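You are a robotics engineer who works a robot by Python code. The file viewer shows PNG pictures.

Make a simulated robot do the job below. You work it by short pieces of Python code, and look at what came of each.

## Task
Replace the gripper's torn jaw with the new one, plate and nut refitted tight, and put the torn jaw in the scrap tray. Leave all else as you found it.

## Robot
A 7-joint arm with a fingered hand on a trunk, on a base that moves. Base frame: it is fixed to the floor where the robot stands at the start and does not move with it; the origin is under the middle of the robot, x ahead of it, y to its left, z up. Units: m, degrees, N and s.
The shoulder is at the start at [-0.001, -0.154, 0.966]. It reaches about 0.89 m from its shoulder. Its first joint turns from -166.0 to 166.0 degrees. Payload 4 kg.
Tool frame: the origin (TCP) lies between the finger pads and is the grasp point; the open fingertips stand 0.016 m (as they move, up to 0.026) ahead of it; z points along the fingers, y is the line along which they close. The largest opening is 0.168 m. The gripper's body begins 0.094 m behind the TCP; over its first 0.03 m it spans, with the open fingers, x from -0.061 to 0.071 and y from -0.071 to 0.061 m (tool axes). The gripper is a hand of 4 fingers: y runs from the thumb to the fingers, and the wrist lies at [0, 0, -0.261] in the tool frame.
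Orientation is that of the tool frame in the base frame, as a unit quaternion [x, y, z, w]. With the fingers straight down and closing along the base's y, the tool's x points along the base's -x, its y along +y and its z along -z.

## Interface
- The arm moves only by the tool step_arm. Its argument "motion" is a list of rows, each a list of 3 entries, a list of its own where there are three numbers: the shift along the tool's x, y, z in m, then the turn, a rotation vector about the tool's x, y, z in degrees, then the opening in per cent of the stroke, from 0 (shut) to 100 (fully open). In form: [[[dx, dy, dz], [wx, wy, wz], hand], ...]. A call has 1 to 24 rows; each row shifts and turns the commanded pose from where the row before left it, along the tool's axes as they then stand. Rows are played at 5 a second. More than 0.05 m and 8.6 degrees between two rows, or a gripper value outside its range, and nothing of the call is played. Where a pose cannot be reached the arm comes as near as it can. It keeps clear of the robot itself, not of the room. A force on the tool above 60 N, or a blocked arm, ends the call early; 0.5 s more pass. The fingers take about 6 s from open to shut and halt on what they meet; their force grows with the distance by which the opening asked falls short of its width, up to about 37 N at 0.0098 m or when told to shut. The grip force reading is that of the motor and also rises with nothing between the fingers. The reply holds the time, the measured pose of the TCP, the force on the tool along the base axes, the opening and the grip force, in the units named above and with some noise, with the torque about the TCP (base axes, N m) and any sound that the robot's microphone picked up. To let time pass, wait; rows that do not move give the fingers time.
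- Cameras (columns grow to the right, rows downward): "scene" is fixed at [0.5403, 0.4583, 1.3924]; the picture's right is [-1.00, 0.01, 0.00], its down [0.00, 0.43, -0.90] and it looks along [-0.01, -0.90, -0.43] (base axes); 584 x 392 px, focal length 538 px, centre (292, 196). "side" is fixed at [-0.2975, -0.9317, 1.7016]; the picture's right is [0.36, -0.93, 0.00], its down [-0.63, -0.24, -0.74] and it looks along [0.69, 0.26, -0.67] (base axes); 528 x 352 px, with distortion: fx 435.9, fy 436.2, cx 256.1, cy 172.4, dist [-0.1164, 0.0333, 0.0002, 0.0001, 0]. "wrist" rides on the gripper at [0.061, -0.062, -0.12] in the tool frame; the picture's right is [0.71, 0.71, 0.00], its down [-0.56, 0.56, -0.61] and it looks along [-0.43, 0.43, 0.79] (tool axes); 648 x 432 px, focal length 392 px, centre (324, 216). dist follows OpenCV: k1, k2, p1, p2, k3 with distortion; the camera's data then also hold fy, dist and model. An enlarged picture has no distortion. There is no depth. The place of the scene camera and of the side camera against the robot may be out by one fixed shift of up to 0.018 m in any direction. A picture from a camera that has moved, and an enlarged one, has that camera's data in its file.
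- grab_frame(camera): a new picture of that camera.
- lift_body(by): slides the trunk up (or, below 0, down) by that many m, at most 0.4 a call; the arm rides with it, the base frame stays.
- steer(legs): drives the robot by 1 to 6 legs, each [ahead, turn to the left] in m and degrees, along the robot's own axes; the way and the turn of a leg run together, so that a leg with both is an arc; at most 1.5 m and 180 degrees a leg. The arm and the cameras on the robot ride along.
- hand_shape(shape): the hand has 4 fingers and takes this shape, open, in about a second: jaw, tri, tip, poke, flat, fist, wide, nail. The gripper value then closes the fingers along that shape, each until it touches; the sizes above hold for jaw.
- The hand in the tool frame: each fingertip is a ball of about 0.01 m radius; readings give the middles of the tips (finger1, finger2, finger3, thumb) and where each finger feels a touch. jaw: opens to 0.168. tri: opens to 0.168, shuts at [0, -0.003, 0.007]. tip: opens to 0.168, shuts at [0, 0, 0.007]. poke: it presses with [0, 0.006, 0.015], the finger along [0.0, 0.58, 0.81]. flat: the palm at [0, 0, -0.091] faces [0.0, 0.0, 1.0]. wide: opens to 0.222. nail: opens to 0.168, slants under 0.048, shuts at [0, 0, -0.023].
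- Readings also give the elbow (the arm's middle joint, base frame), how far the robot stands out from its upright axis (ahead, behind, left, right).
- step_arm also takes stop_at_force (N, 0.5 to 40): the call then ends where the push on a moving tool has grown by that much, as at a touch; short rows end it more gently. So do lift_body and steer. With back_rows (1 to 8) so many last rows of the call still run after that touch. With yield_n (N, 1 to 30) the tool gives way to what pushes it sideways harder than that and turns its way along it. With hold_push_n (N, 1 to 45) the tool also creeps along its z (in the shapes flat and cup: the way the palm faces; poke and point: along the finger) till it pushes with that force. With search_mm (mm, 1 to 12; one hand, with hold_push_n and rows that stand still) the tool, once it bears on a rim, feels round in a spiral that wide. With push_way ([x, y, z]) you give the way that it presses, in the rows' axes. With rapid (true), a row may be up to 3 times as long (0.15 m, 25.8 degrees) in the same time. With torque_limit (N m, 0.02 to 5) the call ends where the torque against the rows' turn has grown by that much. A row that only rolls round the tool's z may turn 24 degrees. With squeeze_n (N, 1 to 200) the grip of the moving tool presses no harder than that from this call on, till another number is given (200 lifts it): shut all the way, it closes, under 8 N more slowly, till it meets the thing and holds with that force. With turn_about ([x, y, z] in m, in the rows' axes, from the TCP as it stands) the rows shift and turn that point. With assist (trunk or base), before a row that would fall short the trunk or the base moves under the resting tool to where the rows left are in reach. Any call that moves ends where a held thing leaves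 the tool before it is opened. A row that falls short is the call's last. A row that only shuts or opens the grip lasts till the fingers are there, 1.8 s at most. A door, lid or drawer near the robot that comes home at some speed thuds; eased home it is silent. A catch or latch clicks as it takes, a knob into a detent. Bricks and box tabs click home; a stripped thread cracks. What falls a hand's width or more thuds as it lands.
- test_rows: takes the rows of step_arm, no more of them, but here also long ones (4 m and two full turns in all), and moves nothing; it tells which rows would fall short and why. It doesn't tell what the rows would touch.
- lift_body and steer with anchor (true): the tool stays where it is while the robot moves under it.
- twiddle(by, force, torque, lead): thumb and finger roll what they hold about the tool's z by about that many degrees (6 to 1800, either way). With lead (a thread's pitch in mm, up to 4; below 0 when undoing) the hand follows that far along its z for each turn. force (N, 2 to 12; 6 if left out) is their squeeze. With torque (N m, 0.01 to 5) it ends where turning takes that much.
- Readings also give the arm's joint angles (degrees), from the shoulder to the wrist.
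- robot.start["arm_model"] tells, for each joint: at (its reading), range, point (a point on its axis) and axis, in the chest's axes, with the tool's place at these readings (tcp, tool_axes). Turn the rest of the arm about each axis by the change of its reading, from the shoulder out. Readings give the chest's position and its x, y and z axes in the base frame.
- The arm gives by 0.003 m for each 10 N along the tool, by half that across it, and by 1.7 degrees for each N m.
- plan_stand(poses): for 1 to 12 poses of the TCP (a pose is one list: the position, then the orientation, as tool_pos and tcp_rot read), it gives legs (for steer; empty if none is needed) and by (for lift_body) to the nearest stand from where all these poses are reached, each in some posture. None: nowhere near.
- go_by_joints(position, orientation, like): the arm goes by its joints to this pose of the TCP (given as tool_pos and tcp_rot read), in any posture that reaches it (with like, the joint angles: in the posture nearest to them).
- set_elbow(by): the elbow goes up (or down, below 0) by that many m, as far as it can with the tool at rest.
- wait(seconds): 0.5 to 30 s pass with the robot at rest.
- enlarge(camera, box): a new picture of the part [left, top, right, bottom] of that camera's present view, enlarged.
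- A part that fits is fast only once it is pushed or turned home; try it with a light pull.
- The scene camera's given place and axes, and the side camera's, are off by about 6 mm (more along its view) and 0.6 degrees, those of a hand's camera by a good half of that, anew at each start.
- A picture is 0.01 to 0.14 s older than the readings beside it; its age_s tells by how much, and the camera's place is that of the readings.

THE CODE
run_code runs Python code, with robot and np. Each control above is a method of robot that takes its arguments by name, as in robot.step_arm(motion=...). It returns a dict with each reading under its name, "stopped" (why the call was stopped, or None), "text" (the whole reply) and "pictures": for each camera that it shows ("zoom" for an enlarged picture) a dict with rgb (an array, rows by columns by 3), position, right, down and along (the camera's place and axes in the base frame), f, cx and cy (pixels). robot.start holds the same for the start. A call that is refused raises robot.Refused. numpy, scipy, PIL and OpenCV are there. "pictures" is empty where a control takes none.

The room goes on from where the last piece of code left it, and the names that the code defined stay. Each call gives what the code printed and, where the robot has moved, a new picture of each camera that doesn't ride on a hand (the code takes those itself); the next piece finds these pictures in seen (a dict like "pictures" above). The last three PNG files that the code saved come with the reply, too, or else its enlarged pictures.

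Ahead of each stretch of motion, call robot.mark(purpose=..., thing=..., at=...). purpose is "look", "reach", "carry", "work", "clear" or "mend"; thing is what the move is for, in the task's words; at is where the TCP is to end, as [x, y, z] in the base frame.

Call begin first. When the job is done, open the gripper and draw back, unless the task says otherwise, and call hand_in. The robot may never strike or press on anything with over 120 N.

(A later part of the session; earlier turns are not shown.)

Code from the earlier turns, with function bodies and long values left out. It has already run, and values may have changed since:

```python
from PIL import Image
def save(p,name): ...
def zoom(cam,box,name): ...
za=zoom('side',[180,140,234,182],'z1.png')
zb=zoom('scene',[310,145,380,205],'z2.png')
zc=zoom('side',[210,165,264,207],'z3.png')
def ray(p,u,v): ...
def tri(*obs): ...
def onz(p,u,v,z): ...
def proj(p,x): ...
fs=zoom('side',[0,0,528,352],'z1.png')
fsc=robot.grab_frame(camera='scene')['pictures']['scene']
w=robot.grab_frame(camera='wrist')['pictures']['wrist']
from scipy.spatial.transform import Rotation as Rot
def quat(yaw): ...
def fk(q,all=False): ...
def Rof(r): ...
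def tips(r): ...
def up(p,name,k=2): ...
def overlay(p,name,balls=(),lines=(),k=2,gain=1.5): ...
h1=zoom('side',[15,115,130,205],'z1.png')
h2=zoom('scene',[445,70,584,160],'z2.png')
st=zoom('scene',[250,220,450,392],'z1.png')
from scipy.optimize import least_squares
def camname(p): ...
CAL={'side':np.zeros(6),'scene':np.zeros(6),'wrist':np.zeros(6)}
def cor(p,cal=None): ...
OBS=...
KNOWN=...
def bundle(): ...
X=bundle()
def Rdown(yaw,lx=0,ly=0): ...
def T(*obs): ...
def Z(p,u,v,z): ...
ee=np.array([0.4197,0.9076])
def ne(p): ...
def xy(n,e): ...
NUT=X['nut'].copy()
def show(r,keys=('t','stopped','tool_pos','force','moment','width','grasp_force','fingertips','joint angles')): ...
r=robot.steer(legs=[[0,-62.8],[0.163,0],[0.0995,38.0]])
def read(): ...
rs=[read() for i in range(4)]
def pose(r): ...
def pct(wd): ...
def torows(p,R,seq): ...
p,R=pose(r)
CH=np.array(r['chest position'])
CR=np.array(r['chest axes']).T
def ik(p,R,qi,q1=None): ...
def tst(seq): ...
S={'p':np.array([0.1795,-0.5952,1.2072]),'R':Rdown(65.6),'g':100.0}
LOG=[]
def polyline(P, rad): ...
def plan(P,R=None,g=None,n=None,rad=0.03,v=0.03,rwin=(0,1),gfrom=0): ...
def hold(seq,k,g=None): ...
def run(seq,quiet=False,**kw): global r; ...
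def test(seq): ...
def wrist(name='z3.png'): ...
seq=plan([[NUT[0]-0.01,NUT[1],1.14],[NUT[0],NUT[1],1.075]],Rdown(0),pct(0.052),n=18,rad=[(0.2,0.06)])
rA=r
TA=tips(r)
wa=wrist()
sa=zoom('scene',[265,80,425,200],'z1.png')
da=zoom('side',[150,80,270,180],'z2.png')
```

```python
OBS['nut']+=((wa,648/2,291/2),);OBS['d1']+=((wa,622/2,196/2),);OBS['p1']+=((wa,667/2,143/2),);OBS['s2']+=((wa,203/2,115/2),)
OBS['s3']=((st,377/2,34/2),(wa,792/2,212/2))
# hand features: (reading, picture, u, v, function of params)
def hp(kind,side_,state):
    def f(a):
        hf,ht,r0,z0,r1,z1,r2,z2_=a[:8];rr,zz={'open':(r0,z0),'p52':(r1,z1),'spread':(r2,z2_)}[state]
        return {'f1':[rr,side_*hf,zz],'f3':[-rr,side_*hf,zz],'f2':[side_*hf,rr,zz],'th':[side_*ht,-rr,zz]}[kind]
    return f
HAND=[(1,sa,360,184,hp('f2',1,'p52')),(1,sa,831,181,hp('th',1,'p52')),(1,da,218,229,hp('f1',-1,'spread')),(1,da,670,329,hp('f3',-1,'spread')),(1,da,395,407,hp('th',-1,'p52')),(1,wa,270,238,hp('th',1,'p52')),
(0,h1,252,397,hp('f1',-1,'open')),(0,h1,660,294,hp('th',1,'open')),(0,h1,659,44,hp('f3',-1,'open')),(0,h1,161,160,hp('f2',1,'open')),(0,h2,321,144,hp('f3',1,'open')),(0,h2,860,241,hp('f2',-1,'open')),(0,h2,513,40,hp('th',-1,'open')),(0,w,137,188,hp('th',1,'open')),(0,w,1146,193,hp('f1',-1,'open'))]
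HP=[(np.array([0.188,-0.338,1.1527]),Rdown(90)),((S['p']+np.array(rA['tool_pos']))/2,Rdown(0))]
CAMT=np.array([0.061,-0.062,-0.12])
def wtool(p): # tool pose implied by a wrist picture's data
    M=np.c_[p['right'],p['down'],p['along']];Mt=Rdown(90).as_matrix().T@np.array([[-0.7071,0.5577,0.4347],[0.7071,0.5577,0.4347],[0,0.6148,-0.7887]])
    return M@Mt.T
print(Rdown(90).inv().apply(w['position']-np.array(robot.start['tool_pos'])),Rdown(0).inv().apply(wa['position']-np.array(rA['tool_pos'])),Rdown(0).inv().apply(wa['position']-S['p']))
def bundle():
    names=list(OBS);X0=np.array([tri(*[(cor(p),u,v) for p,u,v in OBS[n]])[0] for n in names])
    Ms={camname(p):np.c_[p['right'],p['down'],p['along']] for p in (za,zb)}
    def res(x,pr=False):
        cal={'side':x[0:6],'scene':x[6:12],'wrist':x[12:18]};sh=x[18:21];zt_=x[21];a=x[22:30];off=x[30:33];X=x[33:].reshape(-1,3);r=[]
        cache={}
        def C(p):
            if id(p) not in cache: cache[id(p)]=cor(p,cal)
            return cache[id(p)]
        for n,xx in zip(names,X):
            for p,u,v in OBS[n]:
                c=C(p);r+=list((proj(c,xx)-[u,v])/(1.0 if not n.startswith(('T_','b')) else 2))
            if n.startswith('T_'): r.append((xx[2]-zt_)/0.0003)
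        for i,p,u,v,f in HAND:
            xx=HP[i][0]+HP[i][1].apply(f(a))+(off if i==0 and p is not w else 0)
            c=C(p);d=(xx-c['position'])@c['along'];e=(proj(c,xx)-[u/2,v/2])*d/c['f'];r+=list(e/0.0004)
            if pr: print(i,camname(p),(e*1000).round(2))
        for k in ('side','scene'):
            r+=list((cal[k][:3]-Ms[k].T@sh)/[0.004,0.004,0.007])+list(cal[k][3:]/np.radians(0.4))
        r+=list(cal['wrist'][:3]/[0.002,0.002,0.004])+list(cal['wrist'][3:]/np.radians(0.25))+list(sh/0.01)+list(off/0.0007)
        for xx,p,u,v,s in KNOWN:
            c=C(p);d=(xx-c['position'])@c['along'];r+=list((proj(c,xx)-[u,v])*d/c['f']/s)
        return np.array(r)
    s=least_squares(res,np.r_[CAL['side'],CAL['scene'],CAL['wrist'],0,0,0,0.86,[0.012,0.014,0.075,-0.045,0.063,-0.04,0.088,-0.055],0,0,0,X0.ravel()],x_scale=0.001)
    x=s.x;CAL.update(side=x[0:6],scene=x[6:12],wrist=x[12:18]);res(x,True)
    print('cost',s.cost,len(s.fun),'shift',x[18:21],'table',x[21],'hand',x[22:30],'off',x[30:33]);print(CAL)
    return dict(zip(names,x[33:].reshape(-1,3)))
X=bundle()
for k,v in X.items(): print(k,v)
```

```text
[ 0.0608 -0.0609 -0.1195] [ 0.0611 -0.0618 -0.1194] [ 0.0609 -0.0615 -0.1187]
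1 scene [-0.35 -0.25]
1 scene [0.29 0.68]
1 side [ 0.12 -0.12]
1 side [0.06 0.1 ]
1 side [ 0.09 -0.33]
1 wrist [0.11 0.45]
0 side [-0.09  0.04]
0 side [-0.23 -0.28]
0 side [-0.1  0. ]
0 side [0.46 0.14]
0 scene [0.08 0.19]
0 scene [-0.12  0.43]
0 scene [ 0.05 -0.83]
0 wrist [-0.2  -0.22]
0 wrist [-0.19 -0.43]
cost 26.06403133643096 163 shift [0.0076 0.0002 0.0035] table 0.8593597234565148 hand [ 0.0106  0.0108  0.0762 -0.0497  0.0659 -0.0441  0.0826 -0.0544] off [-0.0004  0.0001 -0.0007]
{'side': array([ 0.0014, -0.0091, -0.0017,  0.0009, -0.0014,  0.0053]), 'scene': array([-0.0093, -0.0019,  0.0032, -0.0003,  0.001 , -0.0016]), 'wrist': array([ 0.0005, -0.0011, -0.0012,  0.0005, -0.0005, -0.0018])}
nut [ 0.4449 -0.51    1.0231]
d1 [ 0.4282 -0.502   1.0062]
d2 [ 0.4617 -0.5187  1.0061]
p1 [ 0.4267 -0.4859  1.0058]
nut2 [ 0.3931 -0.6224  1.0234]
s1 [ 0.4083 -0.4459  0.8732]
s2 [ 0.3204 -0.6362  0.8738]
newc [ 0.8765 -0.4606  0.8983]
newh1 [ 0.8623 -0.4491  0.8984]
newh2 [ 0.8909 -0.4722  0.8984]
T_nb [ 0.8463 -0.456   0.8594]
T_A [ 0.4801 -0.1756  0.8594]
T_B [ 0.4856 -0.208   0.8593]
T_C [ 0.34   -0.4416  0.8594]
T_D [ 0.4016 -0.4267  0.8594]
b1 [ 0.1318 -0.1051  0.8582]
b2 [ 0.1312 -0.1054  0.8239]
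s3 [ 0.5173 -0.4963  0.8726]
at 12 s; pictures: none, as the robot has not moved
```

```python
wz=zoom('wrist',[230,20,400,190],'z3.png')
dv=X['nut2']-X['nut'];VG=np.degrees(np.arctan2(dv[1],dv[0]));print(VG,np.linalg.norm(dv))
NUT=X['nut'].copy()
def frame(o,head,tilt=None):
    # local: x along the dowel line, y toward the V, z up
    R=Rot.from_euler('z',head-90,degrees=True)
    return np.array(o,float),(R if tilt is None else tilt*R)
def W(F,Ls): return [F[0]+F[1].apply(np.array(L,float)) for L in Ls]
def circ(x,y,z,rad): return [[x+rad*np.cos(a),y+rad*np.sin(a),z] for a in np.linspace(0,2*np.pi,41)]
def box(x0,x1,y0,y1,z0,z1):
    c=[(x0,y0),(x1,y0),(x1,y1),(x0,y1),(x0,y0)]
    return [[[x,y,z0] for x,y in c],[[x,y,z1] for x,y in c]]+[[[x,y,z0],[x,y,z1]] for x,y in c[:4]]
FG=frame([NUT[0],NUT[1],0],VG)
def loc(F,x): return F[1].inv().apply(np.array(x)-F[0])
for n,o in {
'plate top -n,back':((za,141,160),(zb,349,151),(wa,667/2,143/2)),
'plate top -n,V':((za,204,206),(zb,379,117),(wa,557/2,186/2)),
'plate top +n,back':((zb,177,124),(wa,730/2,324/2)),
'plate top +n,V':((za,341,124),(wa,634/2,357/2)),
'jaw top -n,back':((za,141,178),(zb,346,176)),
'jaw bot -n,back':((za,153,276),(zb,340,301),(wa,668/2,91/2)),
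'lip top -n':((za,242,254),(zb,398,121),(wa,495/2,199/2)),
'lip top +n':((za,382,172),(wa,577/2,361/2)),
'carrier top -n,back':((za,126,268),(zb,336,321),(wa,697/2,65/2)),
}.items():
    x,e=T(*o);print(n,loc(FG,x),e)
def nutm(z,rad=0.015,hk=0.011,h=0.017): return [circ(0,0,z,rad),circ(0,0,z-hk,rad),circ(0,0,z,0.004),circ(0,0,z-h,0.008)]
def platem(z): return box(-.026,.026,-.0145,.0145,z-0.007,z)+[circ(-.0185,0,z,.004),circ(.0185,0,z,.004)]
Ls=W(FG,nutm(NUT[2])+platem(1.0061))
overlay(cor(za),'z1.png',lines=Ls);overlay(cor(zb),'z2.png',lines=Ls);overlay(cor(wz),'z3.png',lines=Ls)
```

```text
-114.72853360711721 0.12375211994780733
plate top -n,back [ 0.0266 -0.0143  1.0058] [0.0002, 0.0001, 0.0002]
plate top -n,V [0.0262 0.0147 1.0055] [0.0002, 0.0002, 0.0003]
plate top +n,back [-0.0262 -0.0142  1.0051] [0.0003, 0.0003]
plate top +n,V [-0.0269  0.0145  1.0051] [0.0001, 0.0001]
jaw top -n,back [ 0.0265 -0.0152  0.9983] [0.0001, 0.0001]
jaw bot -n,back [ 0.0265 -0.0154  0.9587] [0.0004, 0.0003, 0.0006]
lip top -n [0.0268 0.0325 0.9982] [0.0002, 0.0002, 0.0004]
lip top +n [-0.0268  0.0328  0.9974] [0.0, 0.0]
carrier top -n,back [ 0.0293 -0.0255  0.957 ] [0.0004, 0.0003, 0.0004]
at 12 s; pictures: z1.png, z2.png, z3.png
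```

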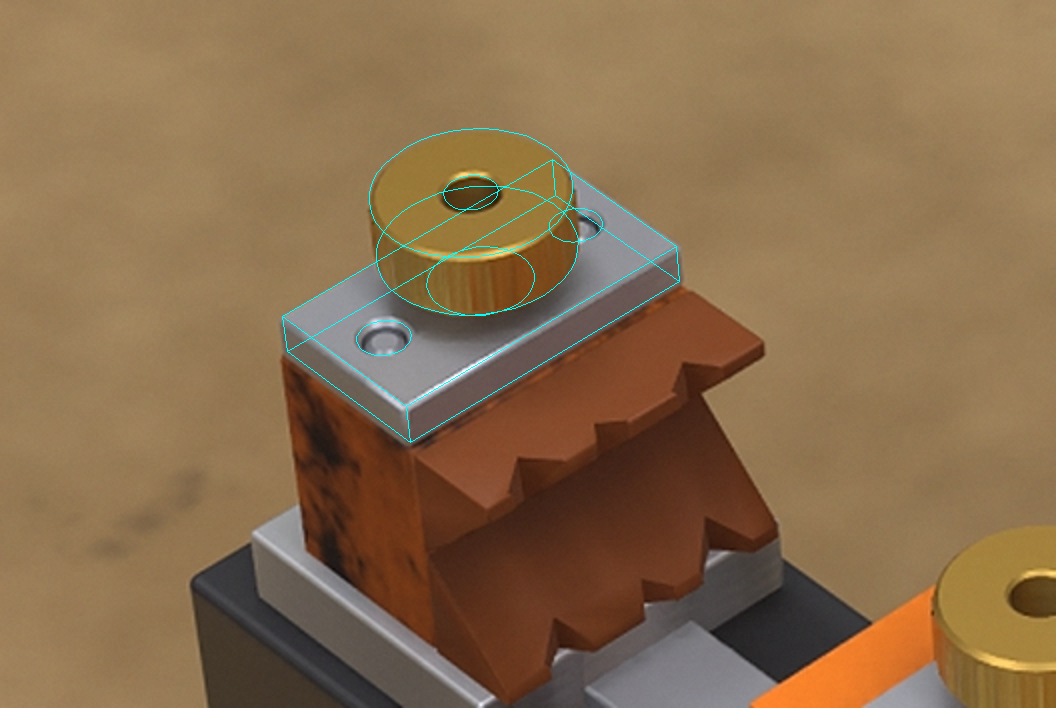

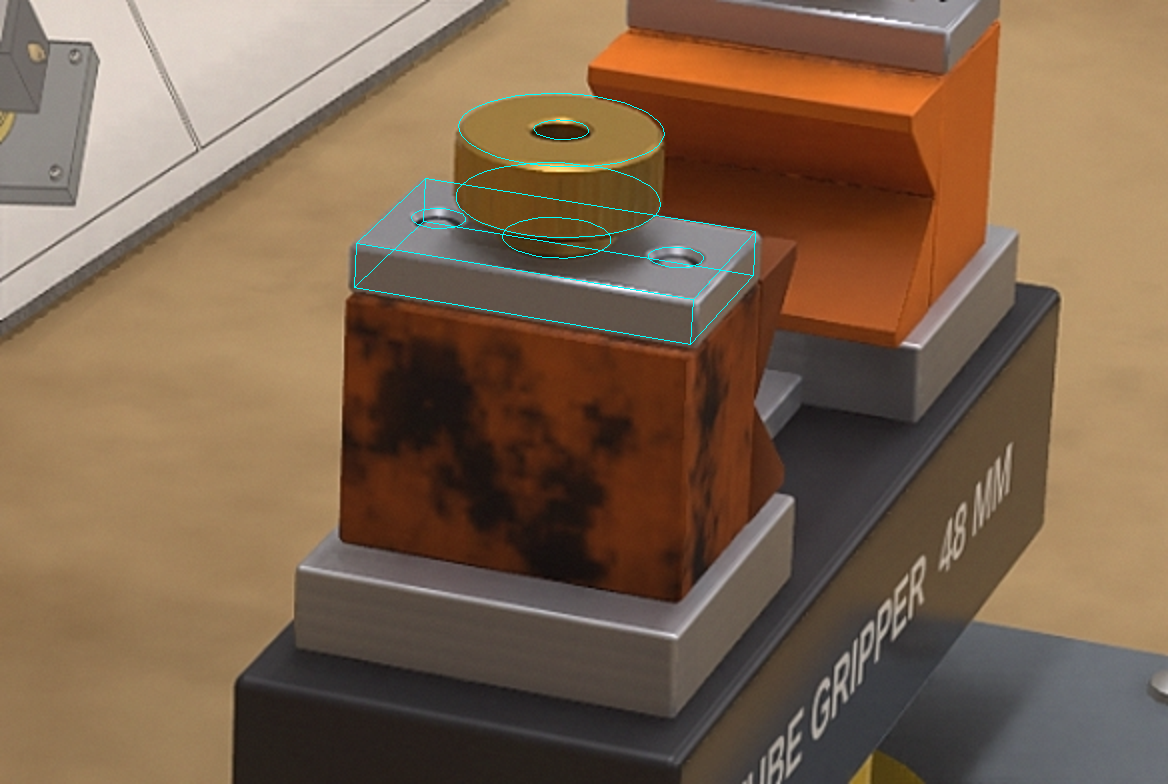

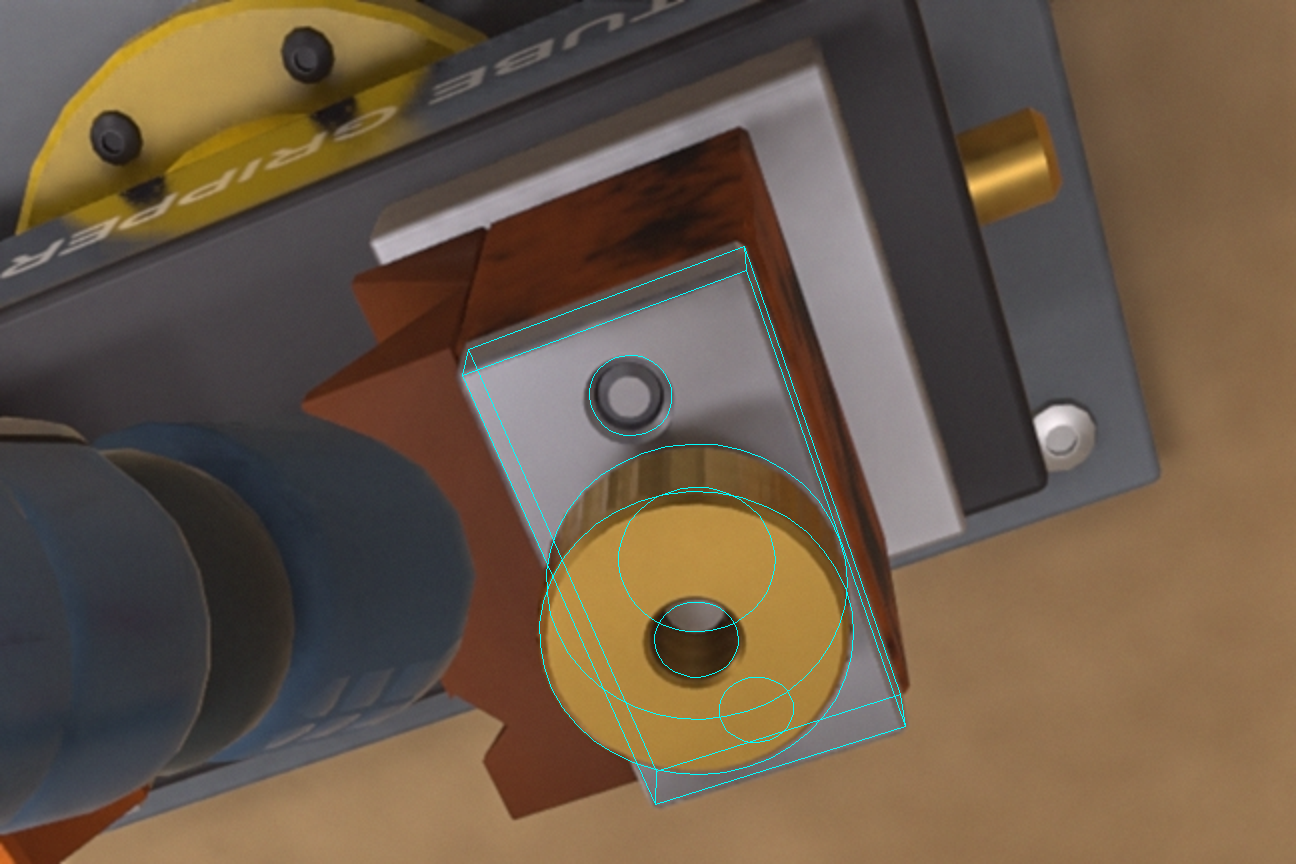

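```python
ZN=1.0255
robot.mark(purpose='reach',thing='nut on the torn jaw',at=[float(NUT[0]),float(NUT[1]),ZN])
run(plan([[NUT[0],NUT[1],1.05],[NUT[0],NUT[1],ZN]],g=pct(0.040),n=6))
def look(c,size=0.11,lines=(),balls=(),wbox=(230,120,420,320),gain=1.5):
    out=[]
    for cam,base,nm in (('side',fs0,'z1.png'),('scene',fsc,'z2.png')):
        cc=cor(base);u=proj(cc,c);d=(np.array(c)-cc['position'])@cc['along'];h=size/2*cc['f']/d
        if cam=='side':
            xn=(u-[cc['cx'],cc['cy']])/cc['f'];r2=xn@xn;u=xn*(1-0.1164*r2+0.0333*r2*r2)*cc['f']+[cc['cx'],cc['cy']]
        p=robot.enlarge(camera=cam,box=[int(round(v)) for v in (u[0]-h,u[1]-h*2/3,u[0]+h,u[1]+h*2/3)])['pictures']['zoom'];overlay(cor(p),nm,balls,lines,gain=gain);out.append(p)
    p=robot.enlarge(camera='wrist',box=list(wbox))['pictures']['zoom'];overlay(cor(p),'z3.png',balls,lines,gain=gain);out.append(p)
    return out
fs0=dict(fs);fs0.update(f=436.,cx=256.1,cy=172.4)
if not r['stopped'] and np.linalg.norm(r['force'])<4:
    robot.mark(purpose='work',thing='nut: unscrew it',at=[float(NUT[0]),float(NUT[1]),ZN+0.009])
    r=robot.twiddle(by=-360,force=8,torque=1.5,lead=-1.25);show(r)
L1=look([NUT[0],NUT[1],1.02],lines=W(FG,nutm(NUT[2])))
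```

```text
{'t': 13.7, 'stopped': None, 'tool_pos': [0.4433, -0.5098, 1.0253], 'force': [0.0, -0.1, -1.0], 'moment': [-0.02, -0.02, -0.02], 'width': 0.0405, 'grasp_force': 0.0, 'fingertips': [[0.1246, 0.0002, -0.0127], [0.0003, 0.03, 0.0068], [-0.1241, -0.0002, -0.0127], [0.0003, -0.0286, 0.0063]], 'joint angles': [78.5, -81.1, -2.9, 115.8, 0.3, 67.0, -22.0]}
  >> joints allow a turn about the tool's z of: [190.0, -150.0]
  meas-cmd mm [-1.6  0.2 -0.2] rot [ 0.    0.   -0.08]
{'t': 65.4, 'stopped': None, 'tool_pos': [0.4464, -0.51, 1.0262], 'force': [-0.4, 0.9, 0.5], 'moment': [0.03, 0.0, -0.02], 'width': 0.058, 'grasp_force': 0.2, 'fingertips': [[0.1218, 0.0009, -0.011], [0.0002, 0.0375, 0.0066], [-0.123, -0.0003, -0.0118], [-0.0005, -0.0386, 0.0065]], 'joint angles': [56.4, -56.6, -16.1, 128.6, 4.2, 66.6, -44.7]}
  >> mean force: [-0.33, 0.97, 0.34] | fingers rolled: -360.0 | strokes: 7
at 65 s; pictures: scene, side, z1.png, z2.png, z3.png
```

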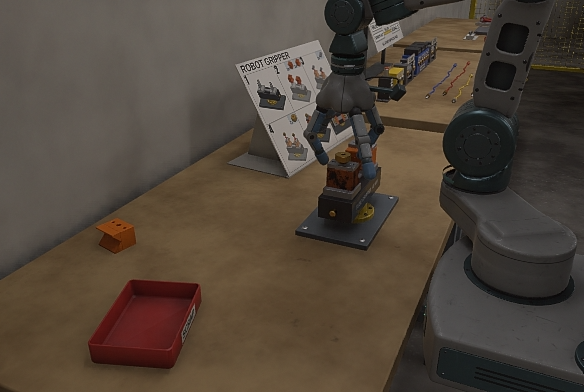

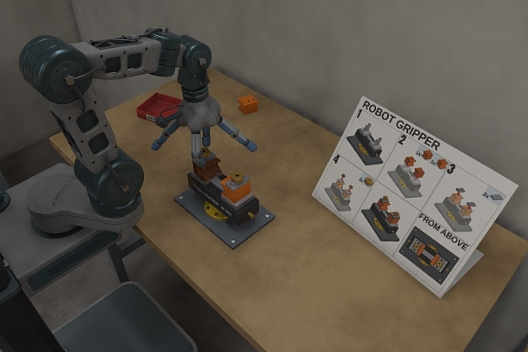

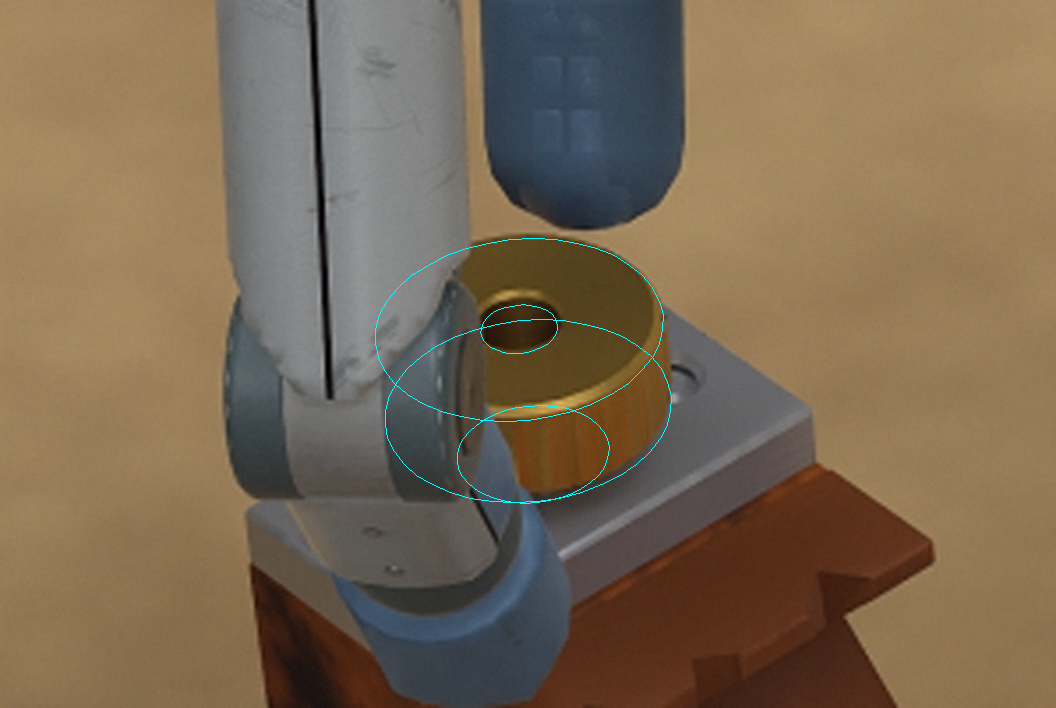

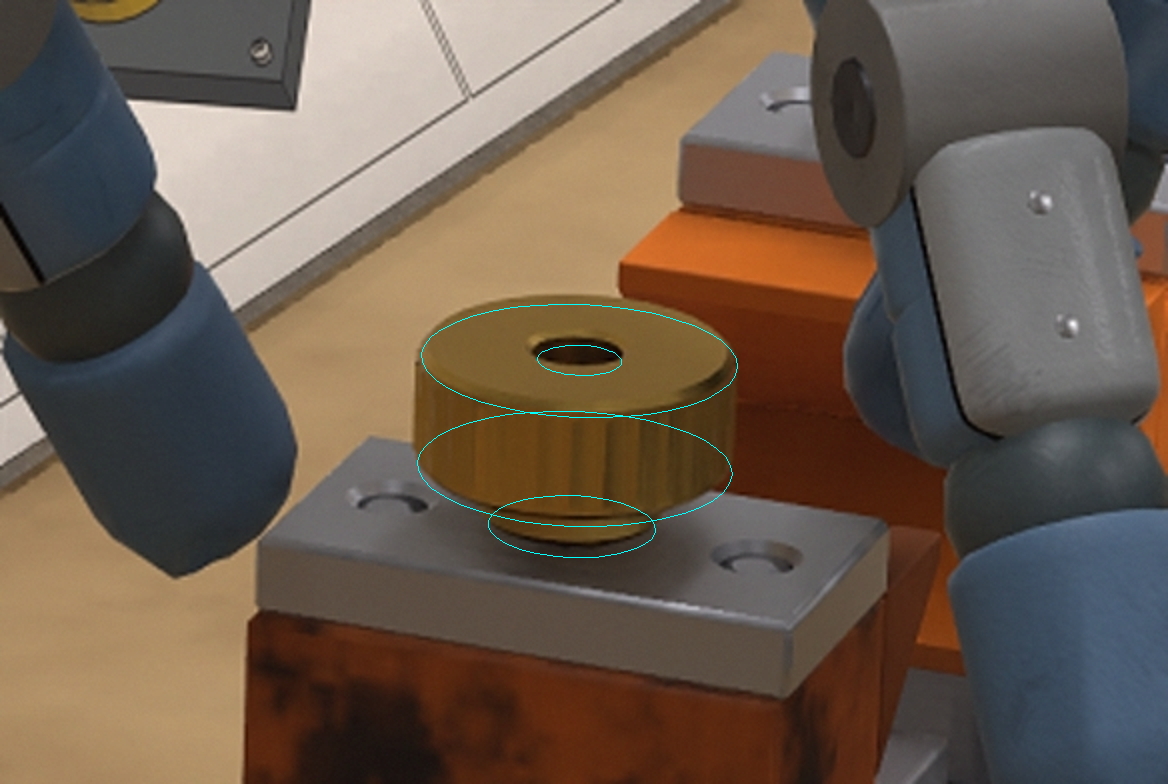

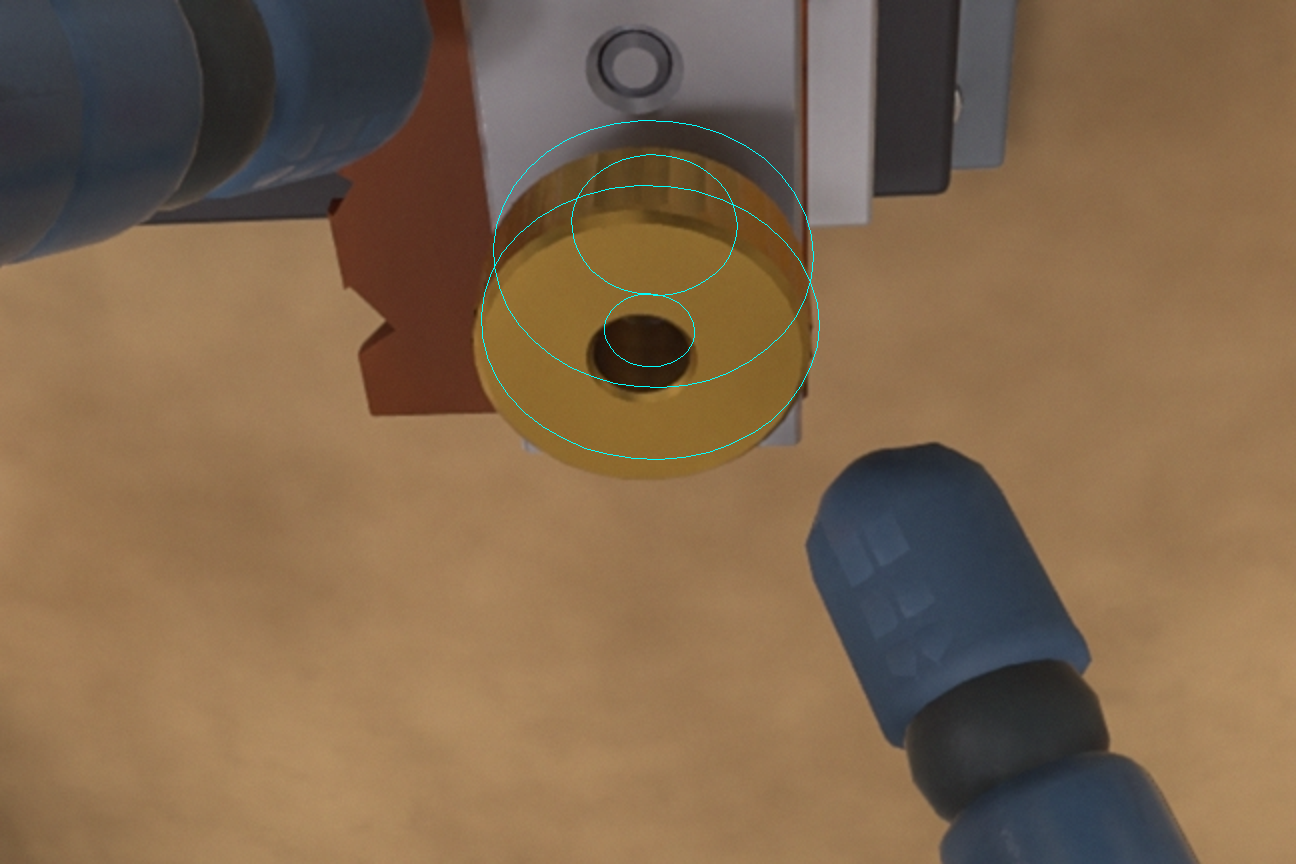

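```python
def yawof(r): 
    y=Rof(r)[:,1];return np.degrees(np.arctan2(y[1],y[0]))
print(yawof(r))
r=robot.twiddle(by=-1800,force=6,lead=-1.25);show(r);print(yawof(r),Rof(r)[:,2])
L1=look([NUT[0],NUT[1],1.02],lines=W(FG,nutm(NUT[2])))
```

```text
16.665478141809196
{'t': 128.9, 'stopped': None, 'tool_pos': [0.4456, -0.5065, 1.0276], 'force': [3.0, 9.0, -2.6], 'moment': [0.31, -0.15, -0.23], 'width': 0.0355, 'grasp_force': 0.0, 'fingertips': [[0.1177, 0.0002, -0.0075], [-0.0002, 0.0277, 0.0074], [-0.1038, 0.0005, 0.0016], [-0.0001, -0.0279, 0.0075]], 'joint angles': [34.9, -22.4, -26.4, 136.2, 2.7, 68.4, -9.2]}
  >> mean force: [0.74, 2.89, -0.9] | touch: [-, -, [-0.1143, 0.0055, 0.0074], -] | fingers rolled: -733.0 | strokes: 7
-30.23363781388341 [ 0.0137 -0.0359 -0.9993]
at 129 s; pictures: scene, side, z1.png, z2.png, z3.png
```

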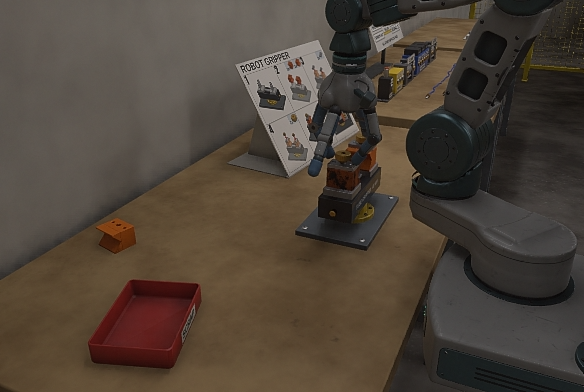

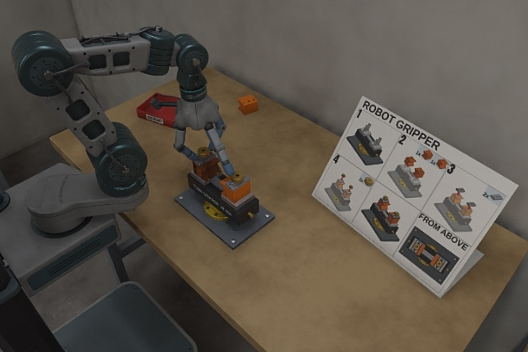

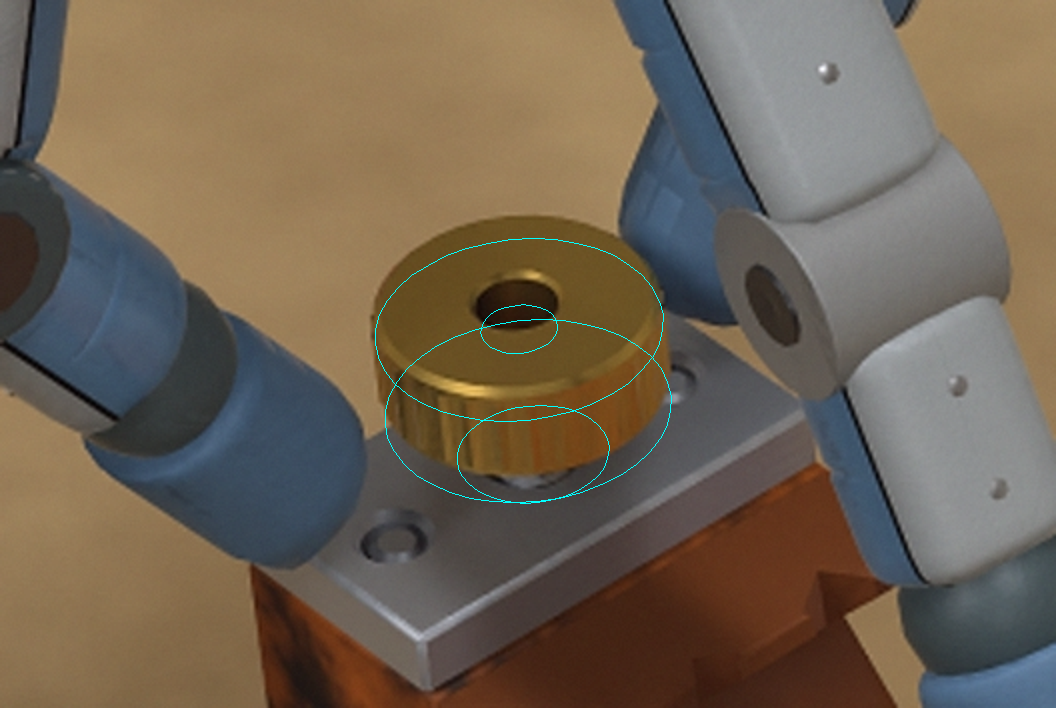

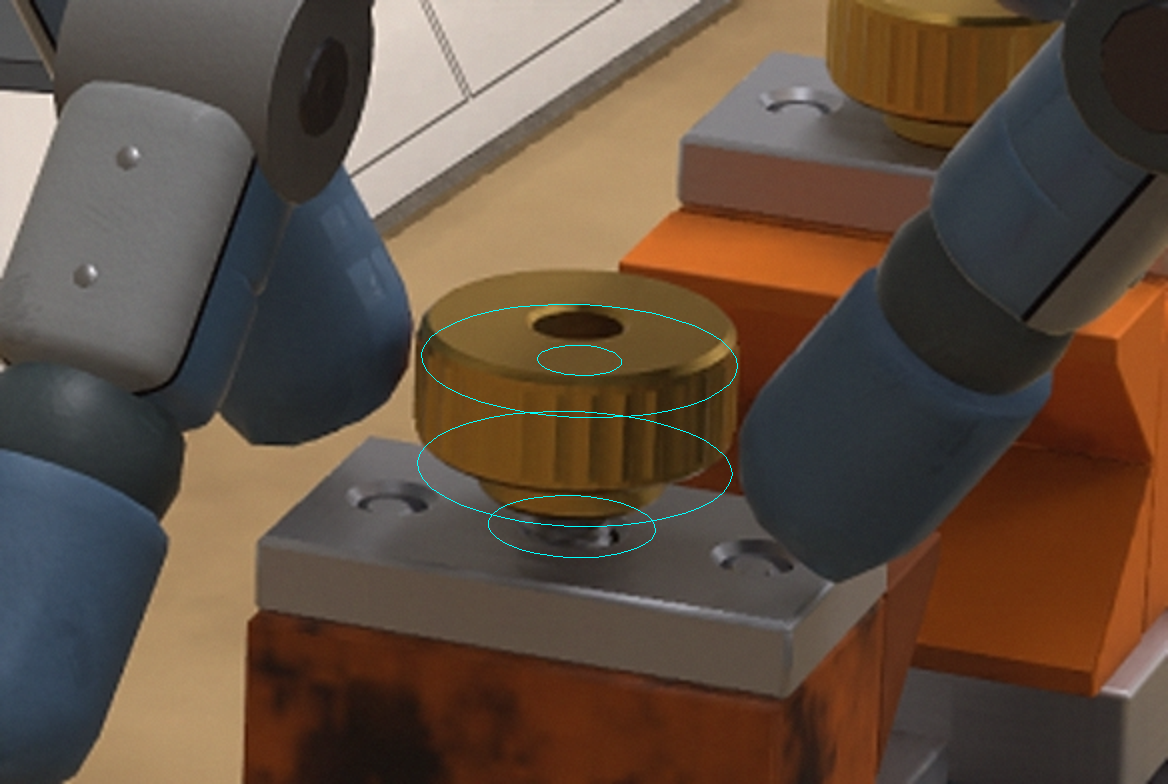

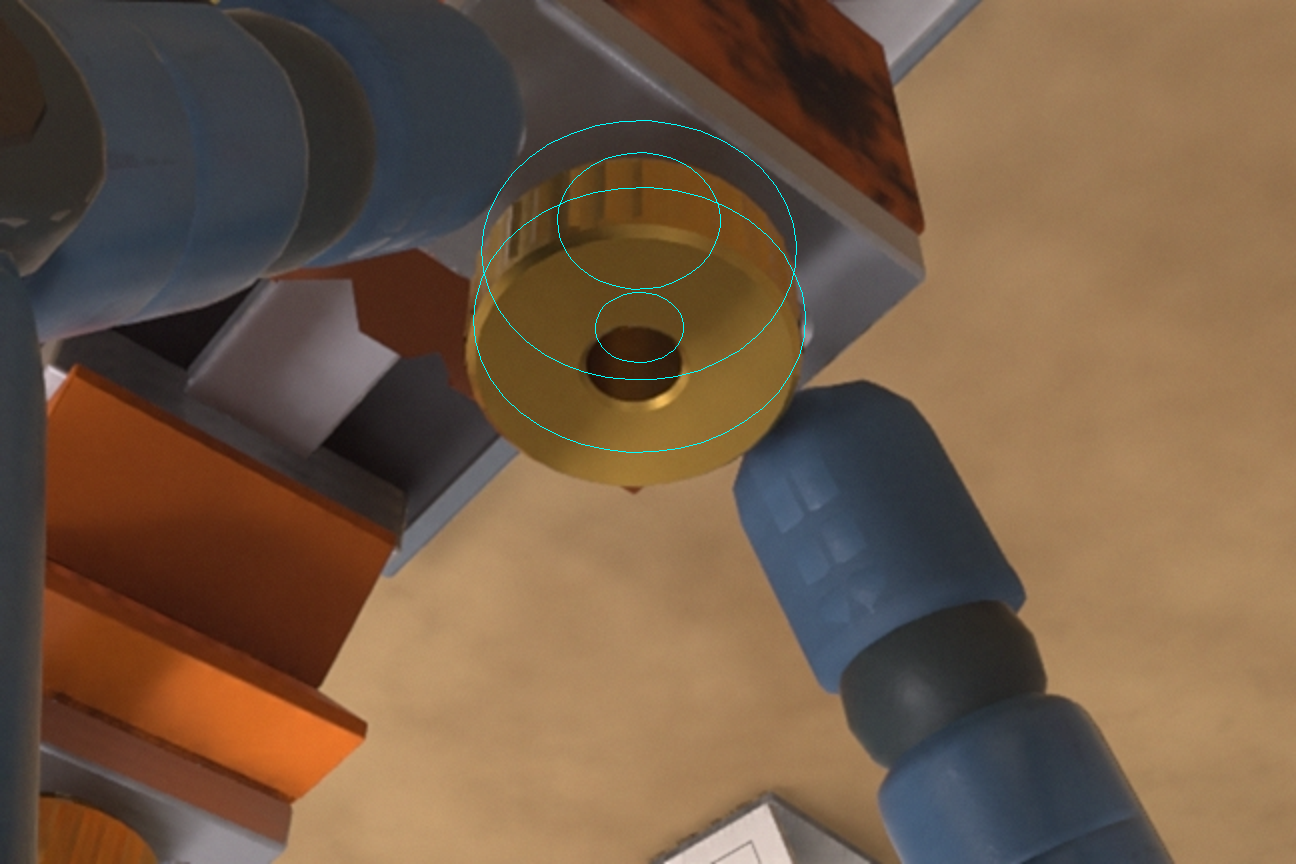

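```python
print(r['text']);print(tips(r))
F2=frame([X['nut2'][0],X['nut2'][1],0],VG+180)
print(loc(F2,pose(r)[0]+pose(r)[1].apply([-0.1143,0.0055,0.0074])))
L2=look([X['nut2'][0],X['nut2'][1],1.02],size=0.14,lines=W(F2,nutm(NUT[2])),balls=[(t,0.01) for t in tips(r)],wbox=(0,0,648,432))
```

```text
t: 128.9
tool_pos: [0.4456, -0.5065, 1.0276]
tcp_rot: [0.867, 0.498, -0.003, 0.019]
force: [3.0, 9.0, -2.6]
mean force: [0.74, 2.89, -0.9]
moment: [0.31, -0.15, -0.23]
width: 0.0355
grasp_force: 0.0
shape: tip
fingertips: [[0.1177, 0.0002, -0.0075], [-0.0002, 0.0277, 0.0074], [-0.1038, 0.0005, 0.0016], [-0.0001, -0.0279, 0.0075]]
touch: [-, -, [-0.1143, 0.0055, 0.0074], -]
joint angles: [34.9, -22.4, -26.4, 136.2, 2.7, 68.4, -9.2]
elbow: [0.2162, -0.3266, 1.3513]
trunk travel left (down, up): [-0.584, 0.006]
robot x, y, heading: [0.1448, -0.2095, -24.3]
stands out: [0.469, 0.259, 0.267, 0.267]
chest position: [0.1476, -0.2089, 1.0998]
chest axes: [[0.9111, -0.4121, 0.0], [0.4121, 0.9111, -0.0009], [0.0003, 0.0008, 1.0]]
fingers rolled: -733.0
strokes: 7
[[ 0.505  -0.4047  1.0323]
 [ 0.4695 -0.5209  1.021 ]
 [ 0.3937 -0.5964  1.0285]
 [ 0.4216 -0.4928  1.0193]]
[-0.0062  0.0127  1.0231]
at 129 s; pictures: z1.png, z2.png, z3.png
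```

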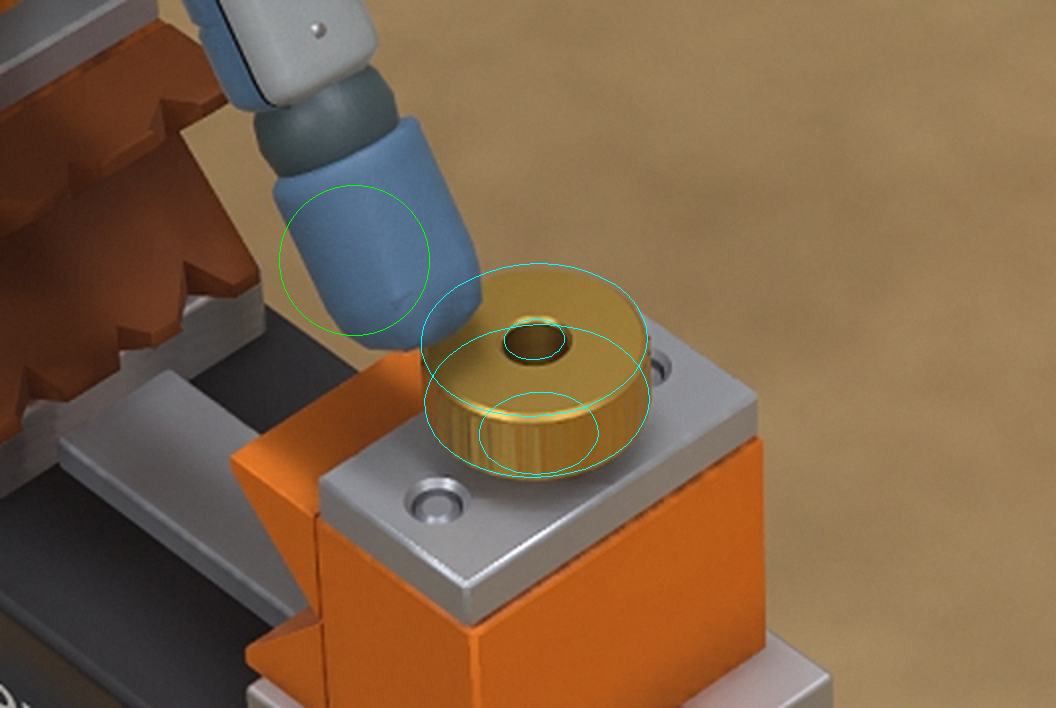

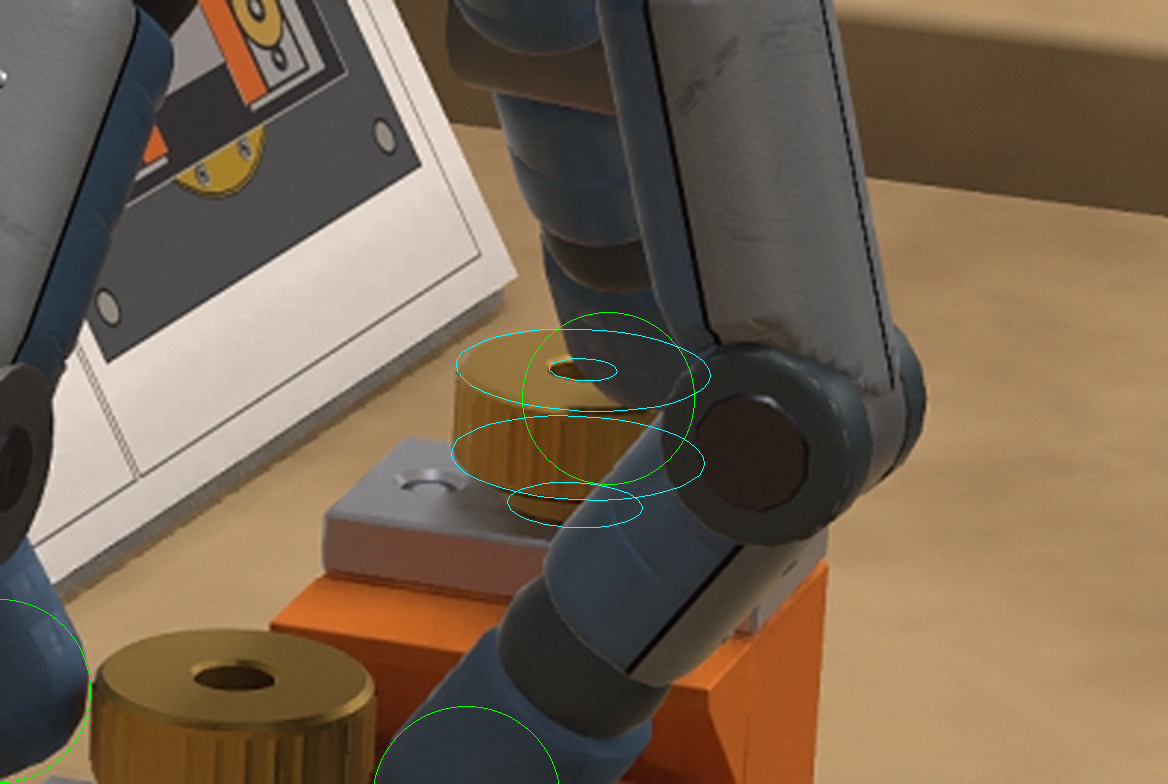

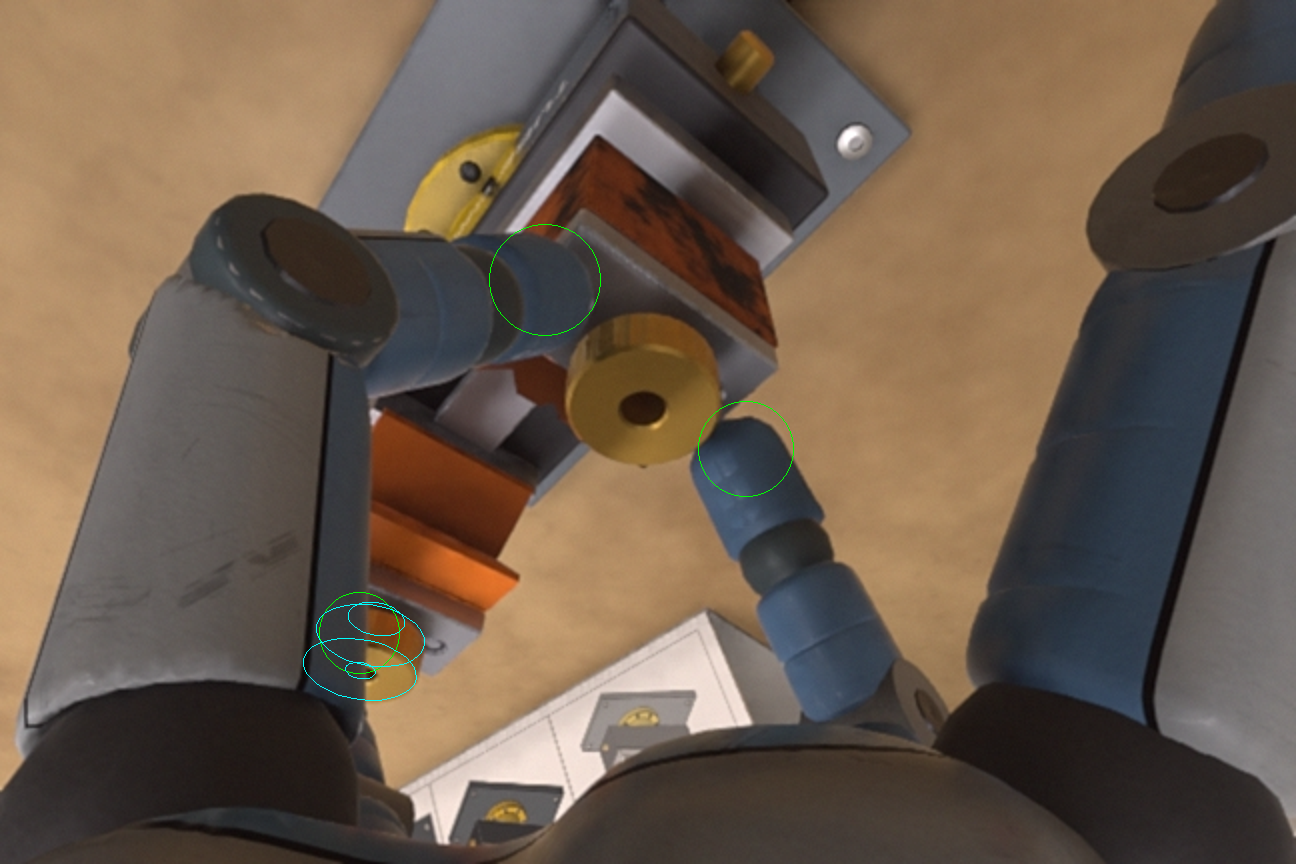

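```python
r=robot.wait(seconds=0.5);show(r);print(yawof(r),Rof(r)[:,2])
zc2=zoom('side',[210,165,264,207],'z3.png')
def crop(p,b,k): return Image.fromarray(np.clip(p['rgb']*1.8,0,255).astype('uint8')).crop(b).resize(((b[2]-b[0])*k,(b[3]-b[1])*k),Image.BICUBIC)
def pair(a,b,name):
    im=Image.new('RGB',(a.width+b.width,max(a.height,b.height)));im.paste(a,(0,0));im.paste(b,(a.width,0));im.save(name)
L1=look([NUT[0],NUT[1],1.02],lines=W(FG,nutm(NUT[2]+0.0038)))
pair(crop(zc,(200,40,340,170),4),crop(zc2,(200,40,340,170),4),'z1.png')
```

```text
{'t': 129.5, 'stopped': None, 'tool_pos': [0.4459, -0.5097, 1.0279], 'force': [0.0, 0.0, -0.9], 'moment': [-0.01, 0.01, -0.03], 'width': 0.0357, 'grasp_force': 0.1, 'fingertips': [[0.1227, 0.0001, -0.0113], [-0.0002, 0.0277, 0.0074], [-0.1237, -0.0004, -0.0119], [-0.0001, -0.0279, 0.0075]], 'joint angles': [34.9, -22.7, -26.4, 136.1, 3.9, 68.2, -10.0]}
  >> mean force: [-0.45, 0.07, 0.45]
-30.22702686547443 [ 0.0167 -0.0411 -0.999 ]
at 130 s; pictures: scene, side, z2.png, z3.png, z1.png
```

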